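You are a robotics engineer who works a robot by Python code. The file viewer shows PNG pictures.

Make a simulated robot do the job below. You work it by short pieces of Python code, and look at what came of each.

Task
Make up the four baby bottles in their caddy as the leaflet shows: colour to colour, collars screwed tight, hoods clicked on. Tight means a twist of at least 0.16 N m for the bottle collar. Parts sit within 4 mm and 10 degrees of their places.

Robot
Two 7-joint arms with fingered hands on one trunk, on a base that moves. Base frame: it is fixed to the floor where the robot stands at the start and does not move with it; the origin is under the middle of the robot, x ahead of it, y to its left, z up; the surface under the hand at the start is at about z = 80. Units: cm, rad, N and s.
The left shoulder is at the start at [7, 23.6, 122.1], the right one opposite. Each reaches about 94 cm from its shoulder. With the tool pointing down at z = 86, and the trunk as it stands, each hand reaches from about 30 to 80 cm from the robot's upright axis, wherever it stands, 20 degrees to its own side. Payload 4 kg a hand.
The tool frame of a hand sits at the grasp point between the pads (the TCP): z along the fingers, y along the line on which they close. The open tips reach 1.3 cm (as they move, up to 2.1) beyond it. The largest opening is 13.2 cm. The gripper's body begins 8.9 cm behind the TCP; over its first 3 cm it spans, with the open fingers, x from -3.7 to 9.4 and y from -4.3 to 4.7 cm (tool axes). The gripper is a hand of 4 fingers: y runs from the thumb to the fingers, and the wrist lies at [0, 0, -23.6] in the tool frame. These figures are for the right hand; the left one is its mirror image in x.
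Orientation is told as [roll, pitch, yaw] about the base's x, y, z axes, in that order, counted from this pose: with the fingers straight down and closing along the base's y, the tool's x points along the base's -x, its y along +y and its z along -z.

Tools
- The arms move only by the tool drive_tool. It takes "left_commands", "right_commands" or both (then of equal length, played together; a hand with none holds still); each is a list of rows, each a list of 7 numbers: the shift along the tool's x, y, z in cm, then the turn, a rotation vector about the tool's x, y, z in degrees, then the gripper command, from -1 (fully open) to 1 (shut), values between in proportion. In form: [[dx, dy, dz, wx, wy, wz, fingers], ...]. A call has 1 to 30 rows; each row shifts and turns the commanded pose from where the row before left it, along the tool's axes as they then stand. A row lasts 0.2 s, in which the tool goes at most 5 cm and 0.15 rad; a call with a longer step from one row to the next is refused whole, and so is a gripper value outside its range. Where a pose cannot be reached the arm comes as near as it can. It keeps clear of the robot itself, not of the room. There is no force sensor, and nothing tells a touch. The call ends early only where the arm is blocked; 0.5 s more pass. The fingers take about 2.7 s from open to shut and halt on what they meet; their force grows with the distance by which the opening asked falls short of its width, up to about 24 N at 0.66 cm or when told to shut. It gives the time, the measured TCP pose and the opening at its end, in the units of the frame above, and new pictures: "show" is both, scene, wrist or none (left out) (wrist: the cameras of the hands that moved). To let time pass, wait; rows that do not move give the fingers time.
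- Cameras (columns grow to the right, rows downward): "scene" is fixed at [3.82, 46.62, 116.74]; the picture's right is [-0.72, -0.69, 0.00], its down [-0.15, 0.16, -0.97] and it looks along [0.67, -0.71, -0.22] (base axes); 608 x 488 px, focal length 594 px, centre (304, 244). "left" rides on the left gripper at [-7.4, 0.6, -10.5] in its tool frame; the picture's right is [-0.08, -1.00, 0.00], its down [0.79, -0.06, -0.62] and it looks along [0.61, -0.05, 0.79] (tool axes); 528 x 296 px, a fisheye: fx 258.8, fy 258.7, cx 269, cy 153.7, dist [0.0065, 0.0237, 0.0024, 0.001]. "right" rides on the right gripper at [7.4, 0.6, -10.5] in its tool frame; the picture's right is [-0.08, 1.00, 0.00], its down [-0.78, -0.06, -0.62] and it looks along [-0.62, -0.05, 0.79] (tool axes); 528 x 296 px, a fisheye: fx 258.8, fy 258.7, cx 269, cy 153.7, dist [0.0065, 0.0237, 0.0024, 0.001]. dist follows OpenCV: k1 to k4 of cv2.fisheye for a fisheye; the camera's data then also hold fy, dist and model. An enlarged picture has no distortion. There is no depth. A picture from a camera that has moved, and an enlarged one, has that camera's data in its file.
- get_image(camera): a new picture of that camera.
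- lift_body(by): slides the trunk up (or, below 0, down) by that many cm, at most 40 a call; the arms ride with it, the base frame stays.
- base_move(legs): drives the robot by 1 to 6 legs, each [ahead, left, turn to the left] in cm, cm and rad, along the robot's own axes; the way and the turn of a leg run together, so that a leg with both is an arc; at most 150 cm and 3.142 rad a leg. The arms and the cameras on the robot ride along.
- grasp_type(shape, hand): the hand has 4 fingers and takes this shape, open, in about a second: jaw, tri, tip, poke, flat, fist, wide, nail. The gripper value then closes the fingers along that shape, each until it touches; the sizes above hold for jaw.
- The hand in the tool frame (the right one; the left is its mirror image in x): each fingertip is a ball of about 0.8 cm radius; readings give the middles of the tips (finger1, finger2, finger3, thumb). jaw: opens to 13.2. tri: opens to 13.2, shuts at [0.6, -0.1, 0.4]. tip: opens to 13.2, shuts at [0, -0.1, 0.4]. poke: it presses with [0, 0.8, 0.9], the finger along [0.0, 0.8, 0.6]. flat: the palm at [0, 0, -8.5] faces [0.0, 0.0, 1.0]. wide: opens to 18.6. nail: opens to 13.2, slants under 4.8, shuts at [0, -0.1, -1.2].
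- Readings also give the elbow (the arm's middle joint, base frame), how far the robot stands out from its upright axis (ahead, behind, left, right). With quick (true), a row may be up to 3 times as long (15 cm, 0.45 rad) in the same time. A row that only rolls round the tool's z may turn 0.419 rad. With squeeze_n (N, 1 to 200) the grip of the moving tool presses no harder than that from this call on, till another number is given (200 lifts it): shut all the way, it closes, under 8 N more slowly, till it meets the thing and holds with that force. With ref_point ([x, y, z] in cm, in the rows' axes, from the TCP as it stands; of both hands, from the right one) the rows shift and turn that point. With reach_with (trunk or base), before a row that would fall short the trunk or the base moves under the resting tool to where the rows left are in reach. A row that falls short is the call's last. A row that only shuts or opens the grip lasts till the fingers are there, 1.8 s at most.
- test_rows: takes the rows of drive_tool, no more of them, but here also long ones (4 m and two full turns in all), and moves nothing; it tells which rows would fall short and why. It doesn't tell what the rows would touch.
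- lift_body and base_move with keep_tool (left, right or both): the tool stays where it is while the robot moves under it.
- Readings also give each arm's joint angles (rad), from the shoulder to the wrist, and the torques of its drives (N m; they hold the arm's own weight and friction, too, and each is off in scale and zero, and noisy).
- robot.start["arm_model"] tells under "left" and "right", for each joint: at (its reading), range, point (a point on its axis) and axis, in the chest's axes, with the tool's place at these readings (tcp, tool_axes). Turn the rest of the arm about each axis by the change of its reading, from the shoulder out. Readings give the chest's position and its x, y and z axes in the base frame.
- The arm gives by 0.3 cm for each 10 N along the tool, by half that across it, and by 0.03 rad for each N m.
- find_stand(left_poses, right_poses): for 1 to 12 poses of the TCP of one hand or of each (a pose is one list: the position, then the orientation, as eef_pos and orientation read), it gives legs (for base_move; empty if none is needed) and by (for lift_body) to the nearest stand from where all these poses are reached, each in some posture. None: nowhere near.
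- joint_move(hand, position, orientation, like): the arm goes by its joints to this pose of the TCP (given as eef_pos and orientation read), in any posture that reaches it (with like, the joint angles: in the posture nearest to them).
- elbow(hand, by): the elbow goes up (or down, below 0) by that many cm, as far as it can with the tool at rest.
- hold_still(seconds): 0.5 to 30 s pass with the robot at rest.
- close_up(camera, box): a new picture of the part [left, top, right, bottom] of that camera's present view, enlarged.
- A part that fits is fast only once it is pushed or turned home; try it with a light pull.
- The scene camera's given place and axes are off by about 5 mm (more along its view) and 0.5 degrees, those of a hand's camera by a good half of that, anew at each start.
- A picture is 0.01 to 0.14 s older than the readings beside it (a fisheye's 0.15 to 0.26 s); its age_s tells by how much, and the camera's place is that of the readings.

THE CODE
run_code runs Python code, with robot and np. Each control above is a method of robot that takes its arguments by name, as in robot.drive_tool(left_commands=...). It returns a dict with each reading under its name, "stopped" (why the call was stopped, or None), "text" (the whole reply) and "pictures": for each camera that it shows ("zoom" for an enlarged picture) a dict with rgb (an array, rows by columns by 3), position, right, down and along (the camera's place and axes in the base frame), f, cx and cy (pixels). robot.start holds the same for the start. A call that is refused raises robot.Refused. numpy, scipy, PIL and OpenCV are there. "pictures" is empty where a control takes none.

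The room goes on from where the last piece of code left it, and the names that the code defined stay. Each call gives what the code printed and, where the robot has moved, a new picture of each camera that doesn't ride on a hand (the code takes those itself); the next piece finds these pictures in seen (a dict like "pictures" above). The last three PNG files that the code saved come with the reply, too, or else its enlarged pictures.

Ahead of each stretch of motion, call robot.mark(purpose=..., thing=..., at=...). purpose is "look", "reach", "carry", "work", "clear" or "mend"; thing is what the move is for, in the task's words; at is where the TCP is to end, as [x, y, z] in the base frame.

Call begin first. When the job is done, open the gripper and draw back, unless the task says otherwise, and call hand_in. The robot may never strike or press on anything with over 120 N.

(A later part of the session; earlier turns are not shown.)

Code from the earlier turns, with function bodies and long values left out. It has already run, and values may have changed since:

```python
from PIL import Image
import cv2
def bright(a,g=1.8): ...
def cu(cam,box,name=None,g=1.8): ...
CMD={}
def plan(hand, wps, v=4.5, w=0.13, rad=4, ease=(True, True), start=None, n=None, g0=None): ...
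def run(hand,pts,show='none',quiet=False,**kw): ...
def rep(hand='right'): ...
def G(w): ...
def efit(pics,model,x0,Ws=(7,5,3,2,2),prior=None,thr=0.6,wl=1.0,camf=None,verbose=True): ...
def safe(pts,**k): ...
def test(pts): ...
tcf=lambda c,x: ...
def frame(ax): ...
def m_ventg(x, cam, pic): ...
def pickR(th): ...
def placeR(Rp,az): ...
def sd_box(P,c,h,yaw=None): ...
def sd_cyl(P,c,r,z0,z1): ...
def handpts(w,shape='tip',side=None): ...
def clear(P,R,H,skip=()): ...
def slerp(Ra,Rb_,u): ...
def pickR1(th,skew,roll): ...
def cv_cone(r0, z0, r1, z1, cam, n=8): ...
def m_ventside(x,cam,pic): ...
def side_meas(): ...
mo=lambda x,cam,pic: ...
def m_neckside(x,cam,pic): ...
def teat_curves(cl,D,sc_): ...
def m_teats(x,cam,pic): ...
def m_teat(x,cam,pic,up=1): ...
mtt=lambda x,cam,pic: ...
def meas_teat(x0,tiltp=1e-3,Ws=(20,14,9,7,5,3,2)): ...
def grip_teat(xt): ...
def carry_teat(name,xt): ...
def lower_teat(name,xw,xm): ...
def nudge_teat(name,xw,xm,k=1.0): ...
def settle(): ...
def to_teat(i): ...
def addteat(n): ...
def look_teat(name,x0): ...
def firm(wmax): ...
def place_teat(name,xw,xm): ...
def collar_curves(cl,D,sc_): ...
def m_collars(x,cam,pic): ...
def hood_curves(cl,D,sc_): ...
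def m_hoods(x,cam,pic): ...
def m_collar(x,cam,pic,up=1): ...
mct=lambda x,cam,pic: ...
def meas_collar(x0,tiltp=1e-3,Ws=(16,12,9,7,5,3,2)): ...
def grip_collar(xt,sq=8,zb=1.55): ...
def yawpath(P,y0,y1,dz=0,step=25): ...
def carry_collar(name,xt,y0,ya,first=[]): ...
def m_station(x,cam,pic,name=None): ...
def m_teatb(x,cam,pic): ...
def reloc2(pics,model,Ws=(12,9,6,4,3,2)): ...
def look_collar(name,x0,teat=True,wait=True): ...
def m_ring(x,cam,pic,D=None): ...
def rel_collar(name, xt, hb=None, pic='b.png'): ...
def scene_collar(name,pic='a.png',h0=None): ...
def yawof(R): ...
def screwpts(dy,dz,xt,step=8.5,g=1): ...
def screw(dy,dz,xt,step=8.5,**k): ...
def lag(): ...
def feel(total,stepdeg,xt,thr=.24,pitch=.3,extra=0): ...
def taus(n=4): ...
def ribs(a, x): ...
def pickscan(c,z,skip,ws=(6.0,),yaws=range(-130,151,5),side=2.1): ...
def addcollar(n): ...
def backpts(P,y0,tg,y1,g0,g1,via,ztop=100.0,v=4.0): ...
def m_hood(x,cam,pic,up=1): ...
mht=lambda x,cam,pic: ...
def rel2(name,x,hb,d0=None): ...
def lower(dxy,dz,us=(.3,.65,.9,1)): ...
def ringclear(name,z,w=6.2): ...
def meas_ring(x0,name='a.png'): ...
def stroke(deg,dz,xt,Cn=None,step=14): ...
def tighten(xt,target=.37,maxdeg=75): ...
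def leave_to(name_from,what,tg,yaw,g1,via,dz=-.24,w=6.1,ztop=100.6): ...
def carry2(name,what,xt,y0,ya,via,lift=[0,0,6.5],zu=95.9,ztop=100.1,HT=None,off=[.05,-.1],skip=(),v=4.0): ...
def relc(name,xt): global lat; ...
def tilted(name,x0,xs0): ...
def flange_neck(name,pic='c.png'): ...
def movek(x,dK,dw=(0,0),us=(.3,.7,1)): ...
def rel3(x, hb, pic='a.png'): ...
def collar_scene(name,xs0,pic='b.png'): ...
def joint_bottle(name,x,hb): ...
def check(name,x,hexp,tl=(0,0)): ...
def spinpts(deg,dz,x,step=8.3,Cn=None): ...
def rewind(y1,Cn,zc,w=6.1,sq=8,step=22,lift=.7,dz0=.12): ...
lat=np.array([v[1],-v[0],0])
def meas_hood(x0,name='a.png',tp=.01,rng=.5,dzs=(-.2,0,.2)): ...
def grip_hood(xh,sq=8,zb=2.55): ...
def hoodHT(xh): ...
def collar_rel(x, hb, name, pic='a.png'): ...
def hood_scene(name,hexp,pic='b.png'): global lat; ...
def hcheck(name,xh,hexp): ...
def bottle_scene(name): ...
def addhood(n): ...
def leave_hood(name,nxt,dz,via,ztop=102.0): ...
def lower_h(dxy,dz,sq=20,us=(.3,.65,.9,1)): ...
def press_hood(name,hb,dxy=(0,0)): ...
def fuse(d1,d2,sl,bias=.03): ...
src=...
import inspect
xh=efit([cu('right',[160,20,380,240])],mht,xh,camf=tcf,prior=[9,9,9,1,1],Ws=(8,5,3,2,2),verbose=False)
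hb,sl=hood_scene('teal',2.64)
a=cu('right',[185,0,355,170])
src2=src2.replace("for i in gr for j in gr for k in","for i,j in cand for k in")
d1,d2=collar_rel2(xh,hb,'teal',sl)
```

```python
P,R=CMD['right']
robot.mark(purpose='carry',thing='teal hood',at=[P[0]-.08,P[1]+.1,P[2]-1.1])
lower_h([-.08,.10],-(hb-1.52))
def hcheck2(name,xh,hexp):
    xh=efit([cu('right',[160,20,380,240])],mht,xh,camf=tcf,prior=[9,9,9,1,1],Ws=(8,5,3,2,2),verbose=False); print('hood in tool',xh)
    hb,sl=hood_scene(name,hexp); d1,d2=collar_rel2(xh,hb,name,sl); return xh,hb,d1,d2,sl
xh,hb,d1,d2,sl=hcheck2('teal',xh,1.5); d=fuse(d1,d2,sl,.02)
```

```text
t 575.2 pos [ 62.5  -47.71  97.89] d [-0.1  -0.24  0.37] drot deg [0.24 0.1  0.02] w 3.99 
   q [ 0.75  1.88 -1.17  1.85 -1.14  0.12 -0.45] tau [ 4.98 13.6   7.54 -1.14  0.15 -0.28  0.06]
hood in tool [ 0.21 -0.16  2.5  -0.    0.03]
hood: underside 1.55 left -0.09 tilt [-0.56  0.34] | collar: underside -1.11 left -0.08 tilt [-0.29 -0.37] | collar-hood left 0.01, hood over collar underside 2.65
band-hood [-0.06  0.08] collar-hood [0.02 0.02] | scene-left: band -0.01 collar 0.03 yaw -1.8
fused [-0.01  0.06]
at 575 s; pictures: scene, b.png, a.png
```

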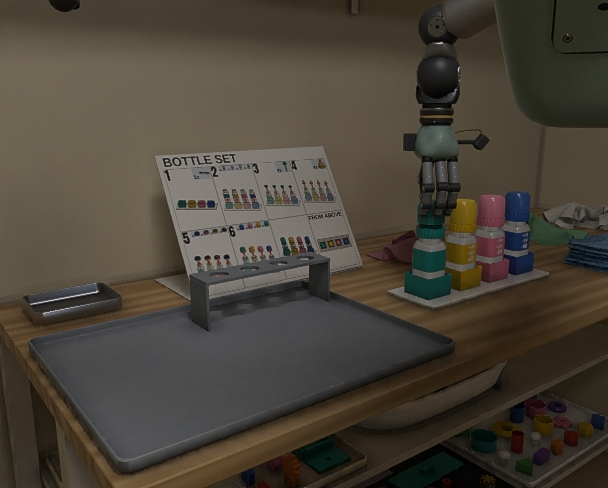

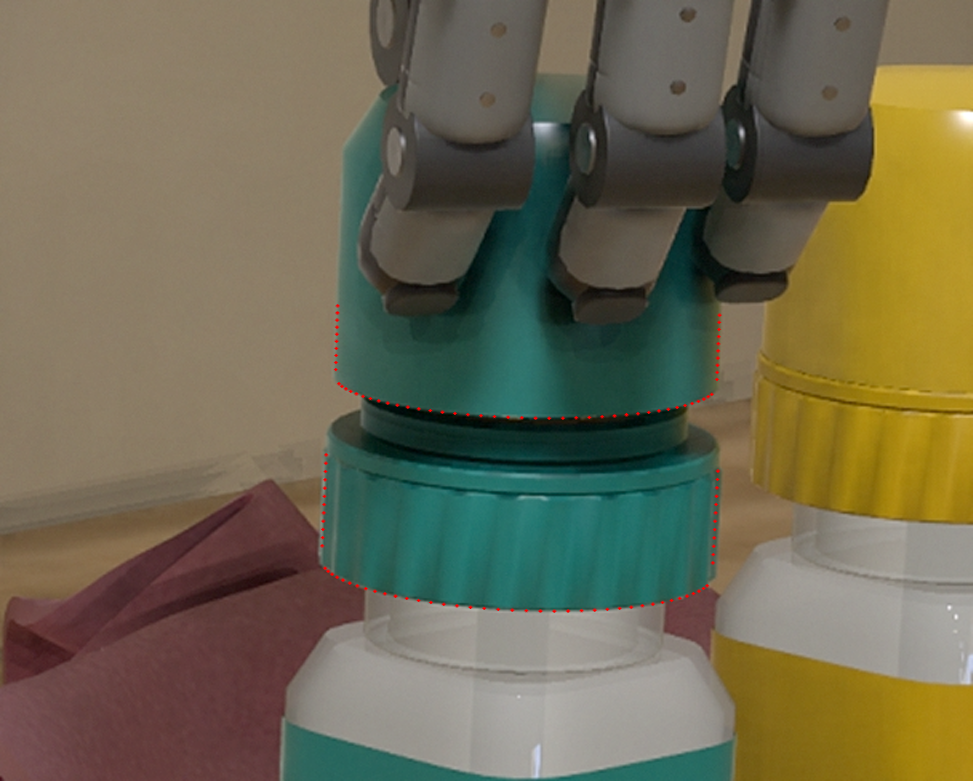

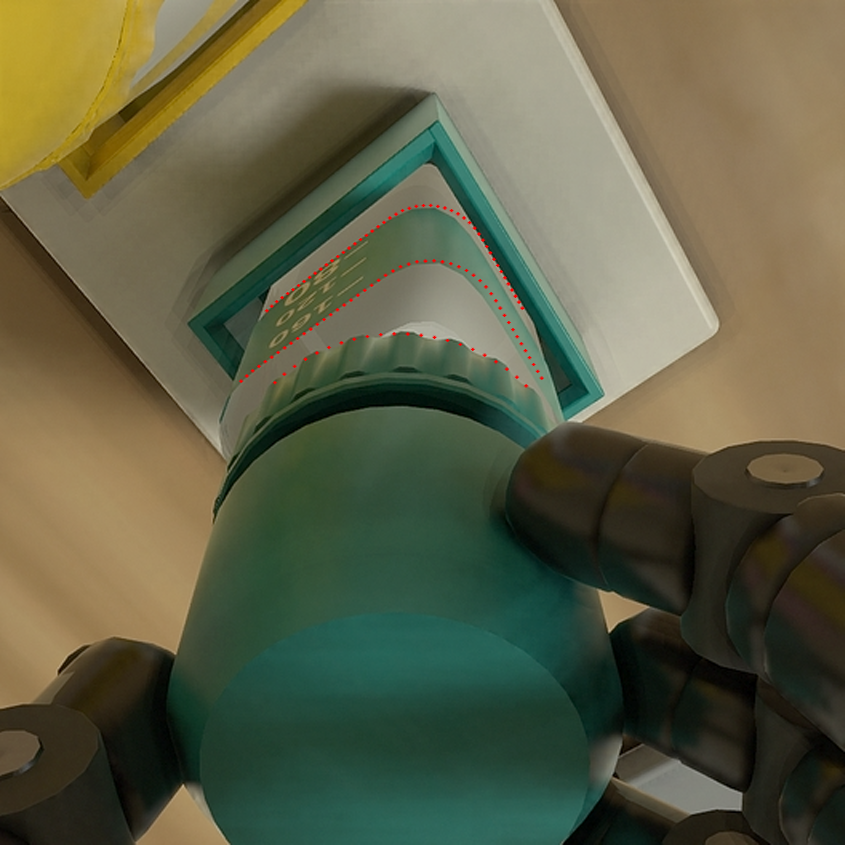

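```python
dzb=press_hood('teal',hb,(-.01,.025)); print(dzb)
```

```text
asked 0.59 went 0.56, shoulder torque change -0.1
pressed: torque change -3.8 z 96.91
t 579.4 pos [ 62.43 -47.54  97.37] d [-0.16 -0.09  0.34] drot deg [0.2  0.06 0.02] w 4.01 
   q [ 0.75  1.88 -1.17  1.85 -1.13  0.11 -0.45] tau [ 4.77 13.62  7.58 -1.15  0.19 -0.24  0.08]
bottle dx -0.03 dz 0.33 yaw -1.4 tilt [-0.28 -1.04]
0.3312777108760798
at 579 s; pictures: scene, c.png
```

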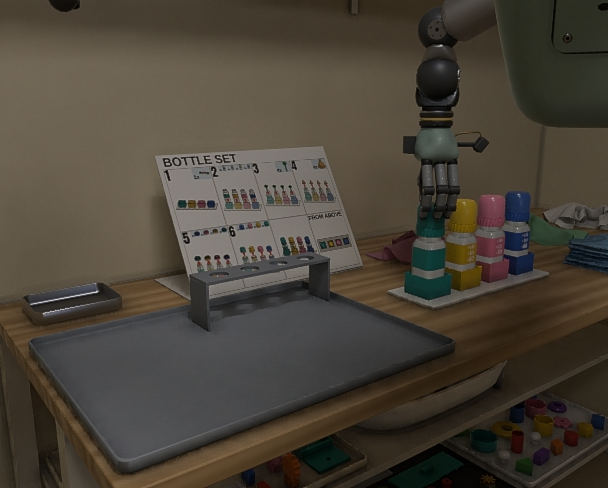

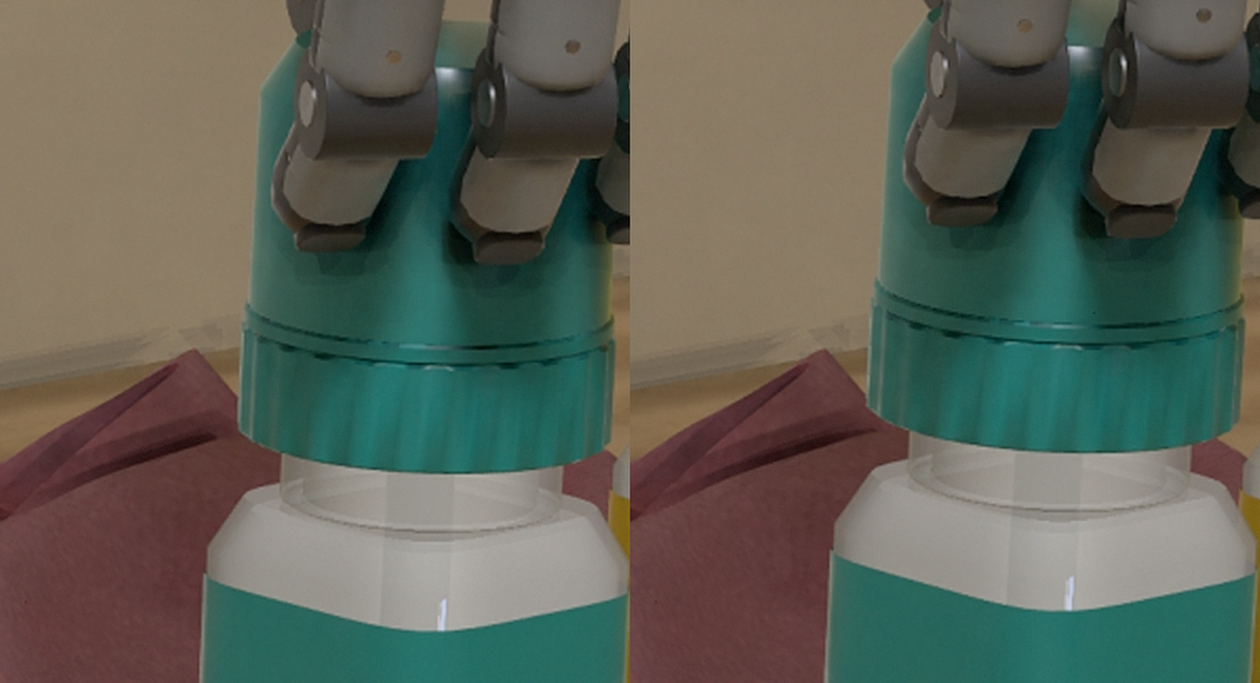

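```python
P,R=CMD['right']; P0=P-[0,0,.32]
addhood('teal')
pts_dn=[(P-[0,0,.2],R,1),(P0,R,1)]
pts_op=[(P0,R,G(6.3))]
way=[(P0+[0,0,4.5],R,G(6.6)),(P0+[-1.5,.5,9.5],R,G(9)),(P0+[-13,3,13],R,-1)]
pts_up=plan('right',way,start=(P0,R,G(6.3))) if False else None
import inspect
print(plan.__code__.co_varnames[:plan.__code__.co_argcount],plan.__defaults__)
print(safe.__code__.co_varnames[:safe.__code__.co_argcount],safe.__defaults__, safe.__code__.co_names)
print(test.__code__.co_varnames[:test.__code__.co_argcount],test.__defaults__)
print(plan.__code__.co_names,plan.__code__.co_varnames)
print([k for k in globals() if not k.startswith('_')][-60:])
```

```text
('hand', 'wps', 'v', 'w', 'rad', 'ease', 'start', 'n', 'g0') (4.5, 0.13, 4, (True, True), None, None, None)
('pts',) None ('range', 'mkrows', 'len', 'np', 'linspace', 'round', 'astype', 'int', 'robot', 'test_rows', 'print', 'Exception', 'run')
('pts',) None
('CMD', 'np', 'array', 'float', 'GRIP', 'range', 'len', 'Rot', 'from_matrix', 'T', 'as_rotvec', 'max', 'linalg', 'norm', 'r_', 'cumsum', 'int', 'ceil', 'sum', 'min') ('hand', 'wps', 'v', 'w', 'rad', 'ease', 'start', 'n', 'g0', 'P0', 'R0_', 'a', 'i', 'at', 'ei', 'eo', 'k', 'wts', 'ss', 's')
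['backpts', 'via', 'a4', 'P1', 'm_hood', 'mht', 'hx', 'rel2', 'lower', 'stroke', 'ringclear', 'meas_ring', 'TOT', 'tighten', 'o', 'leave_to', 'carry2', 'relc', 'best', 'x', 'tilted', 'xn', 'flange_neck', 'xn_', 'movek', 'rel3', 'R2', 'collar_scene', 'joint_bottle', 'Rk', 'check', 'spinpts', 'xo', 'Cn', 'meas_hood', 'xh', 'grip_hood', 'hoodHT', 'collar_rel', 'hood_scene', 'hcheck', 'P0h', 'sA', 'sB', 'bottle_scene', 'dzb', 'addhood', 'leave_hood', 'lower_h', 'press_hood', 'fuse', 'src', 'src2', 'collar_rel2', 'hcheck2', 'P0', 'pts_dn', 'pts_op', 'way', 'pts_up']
at 579 s; pictures: none, as the robot has not moved
```

```python
way=[(P0+[0,0,4.5],R,G(6.8)),(P0+[-1.0,.3,9.5],R,G(10)),(P0+[-12,1,14],R,-1)]
pts_up=plan('right',way,v=4,start=(P0,R),g0=G(6.3))
for p in pts_up: print(p[0],round(p[2],2))
print(test(pts_dn+pts_op+pts_up))
```

```text
[ 62.59 -47.45  97.9 ] 0.03
[ 62.56 -47.44 100.26] -0.01
[ 62.11 -47.31 103.6 ] -0.26
[ 60.69 -47.11 106.29] -0.54
[ 57.79 -46.91 107.77] -0.68
[ 54.66 -46.71 109.05] -0.82
[ 52.47 -46.57 109.94] -0.92
[ 51.22 -46.49 110.45] -0.97
[ 50.59 -46.45 110.71] -1.0
every row is in reach
at 579 s; pictures: scene
```

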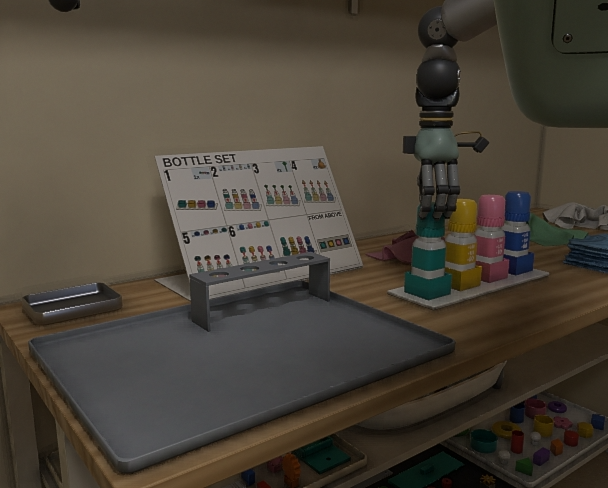

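```python
robot.mark(purpose='work',thing='teal hood',at=[float(v) for v in P0])
run('right',pts_dn,quiet=True)
robot.mark(purpose='clear',thing='teal hood',at=[float(v) for v in way[-1][0]])
run('right',pts_op+pts_up,quiet=True); rep()
s=cu('scene',[380,170,560,315],'f.png')
for n in ['teal','yellow','pink','blue']:
    print(n,end=' '); bottle_scene(n)
```

```text
t 583.6 pos [ 50.4  -46.78 111.07] d [-0.19 -0.33  0.36] drot deg [ 0.12 -0.03  0.02] w 10.57 
   q [ 0.82  2.39 -1.07  2.27 -1.17  0.36 -0.41] tau [-1.95  9.46  6.9  -3.07  0.04 -0.24  0.07]
teal bottle dx -0.03 dz 0.01 yaw -1.0 tilt [-0.12 -0.38]
yellow bottle dx -0.06 dz 0.05 yaw 0.1 tilt [-0.43 -0.38]
pink bottle dx 0.01 dz 0.04 yaw -0.6 tilt [-0.24 -0.27]
blue bottle dx -0.04 dz 0.01 yaw -2.3 tilt [-0.19 -0.44]
at 584 s; pictures: scene, f.png
```

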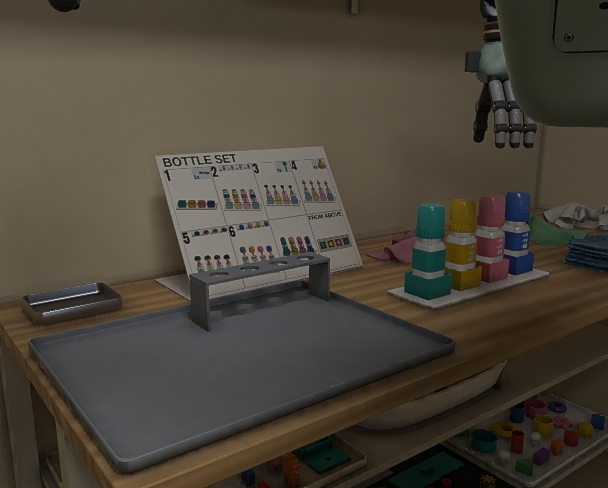

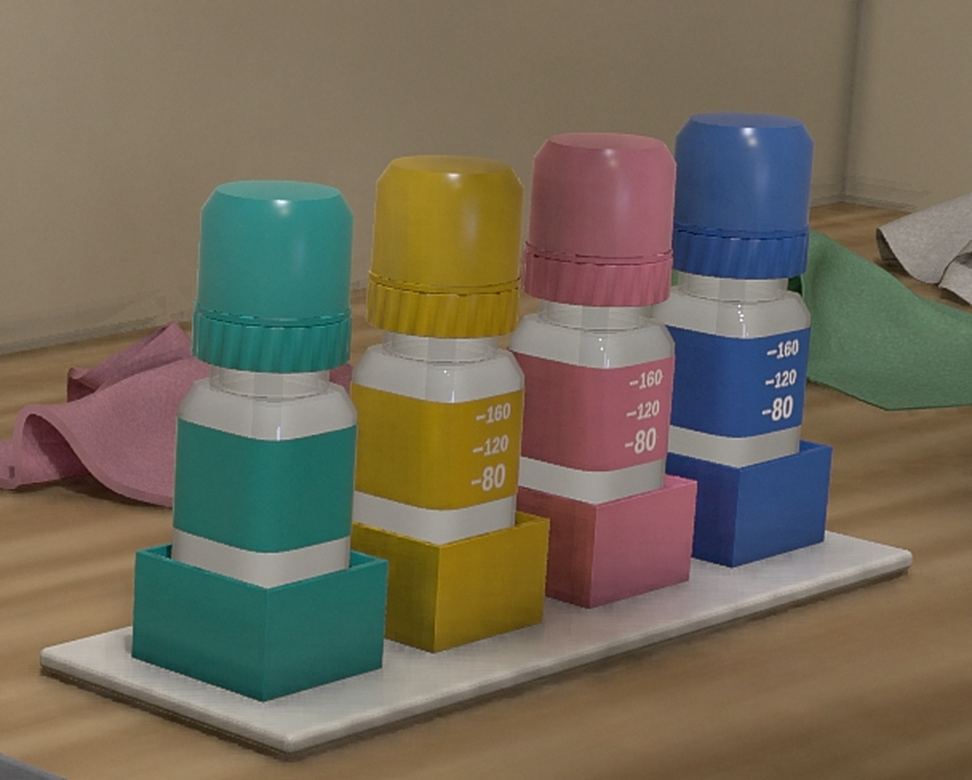

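```python
cu('scene',[150,140,370,290],'l0.png')
cu('scene',[160,160,260,225],'l1.png')
cu('scene',[265,195,365,270],'l2.png')
```

```text
at 584 s; pictures: l0.png, l1.png, l2.png
```

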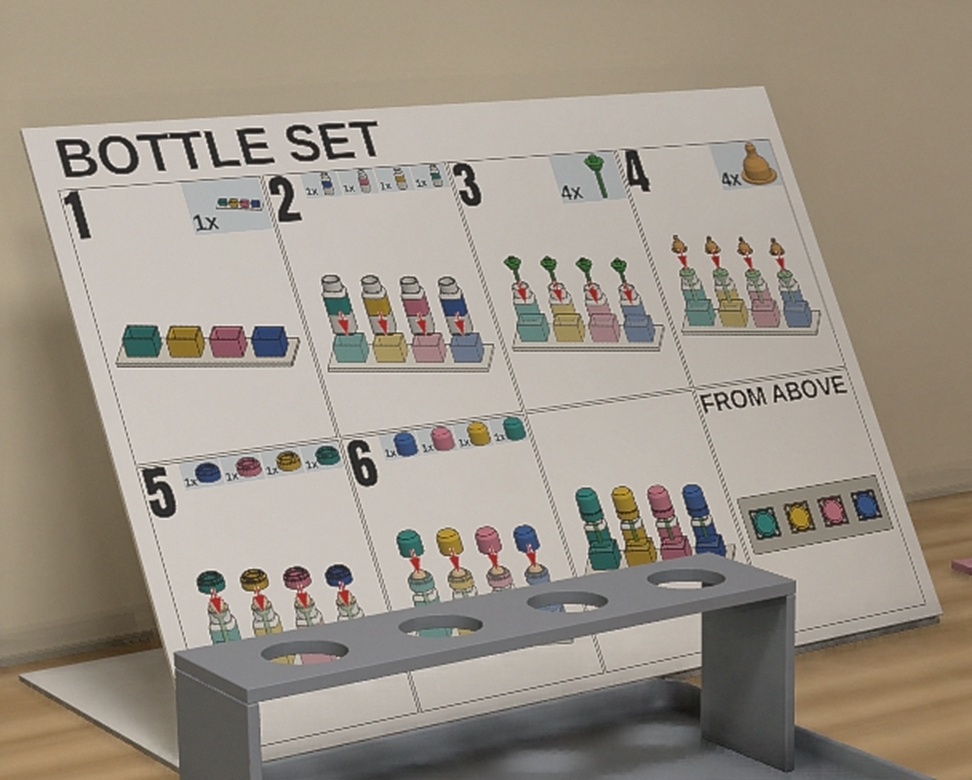

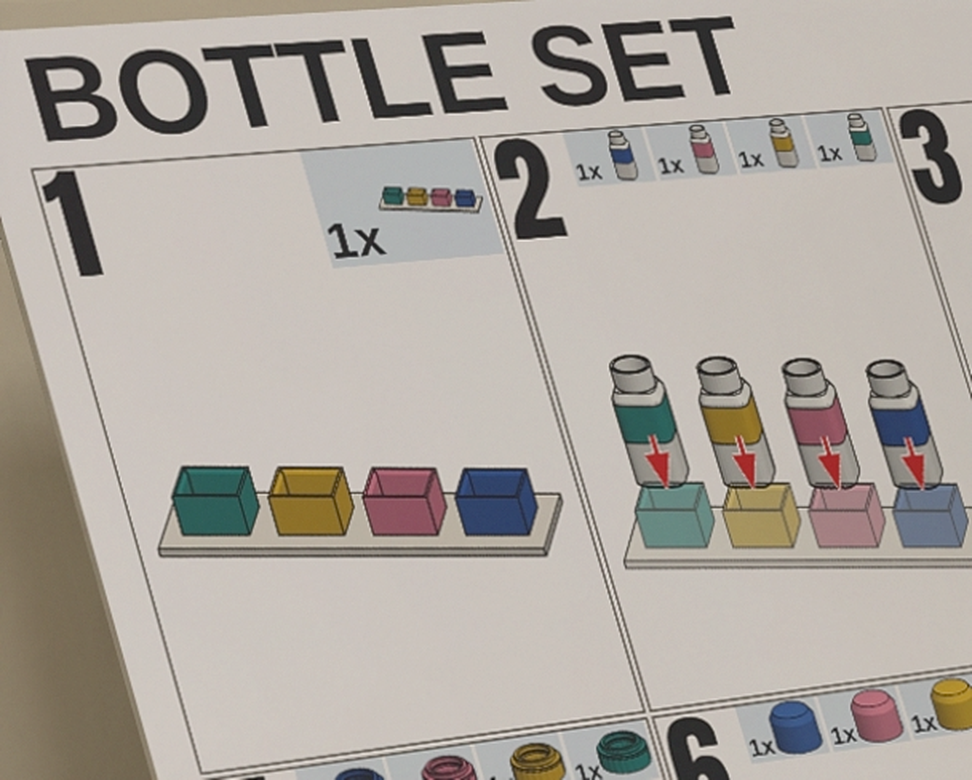

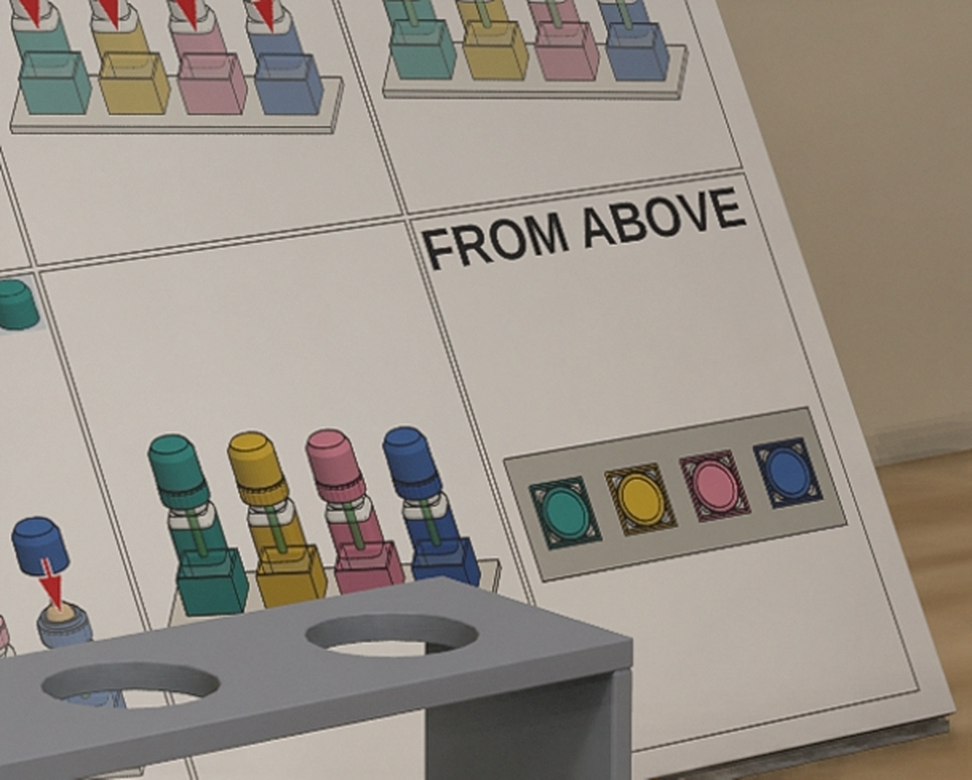

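```python
cu('scene',[410,192,480,250],'g1.png')
cu('scene',[470,185,540,243],'g2.png')
r=robot.get_image(camera='right')
print({k:v for k,v in r.items() if 'open' in k or 'width' in k or 'eef_pos' in k})
Image.fromarray(r['pictures']['right']['rgb']).resize((1056,592),Image.LANCZOS).save('g3.png')
```

```text
{}
at 584 s; pictures: g1.png, g2.png, g3.png
```

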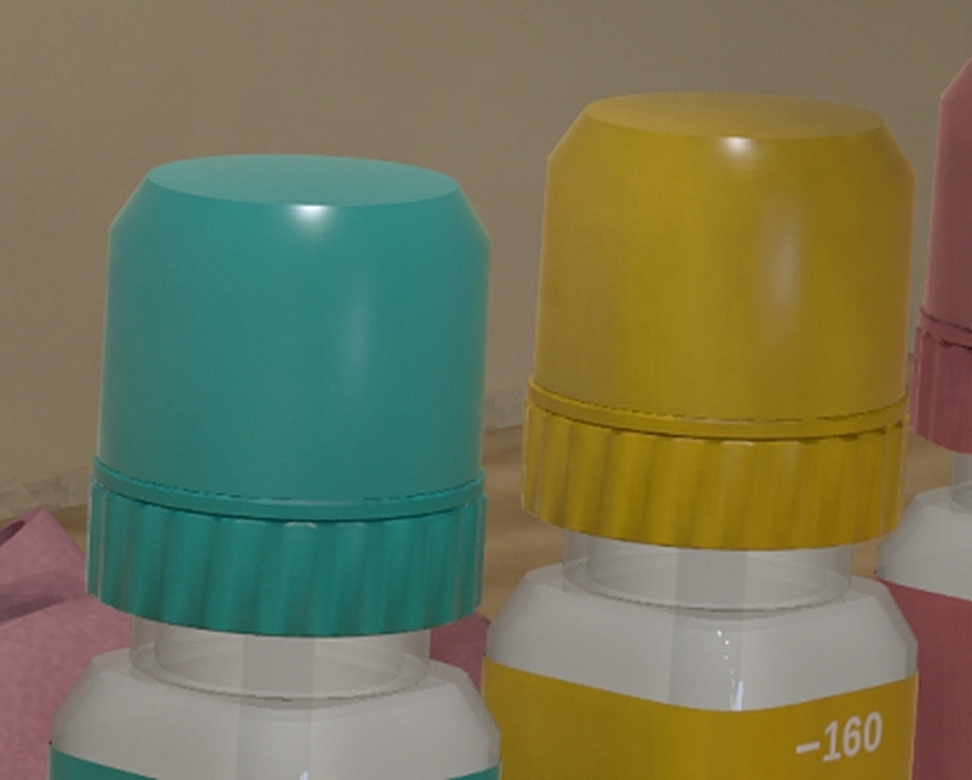

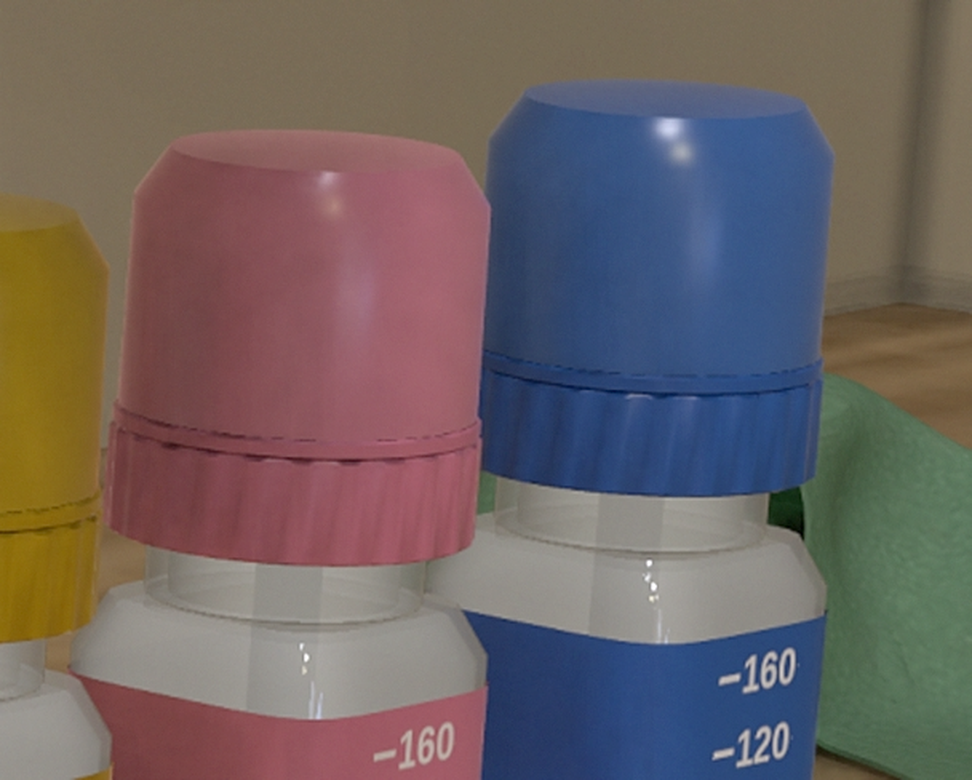

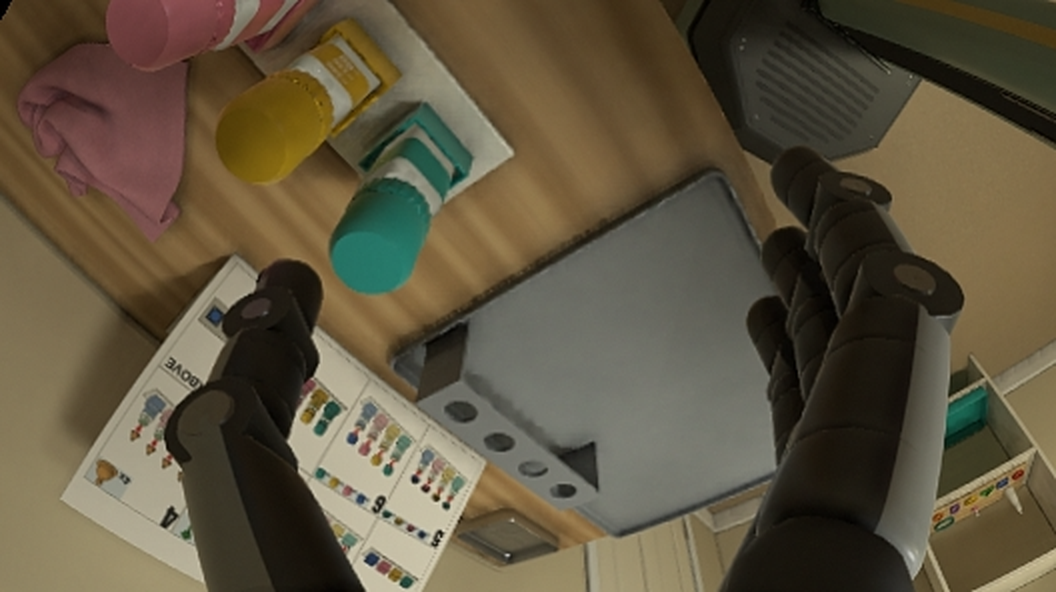

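Request:
hand_in()

```text
Handed in.
```

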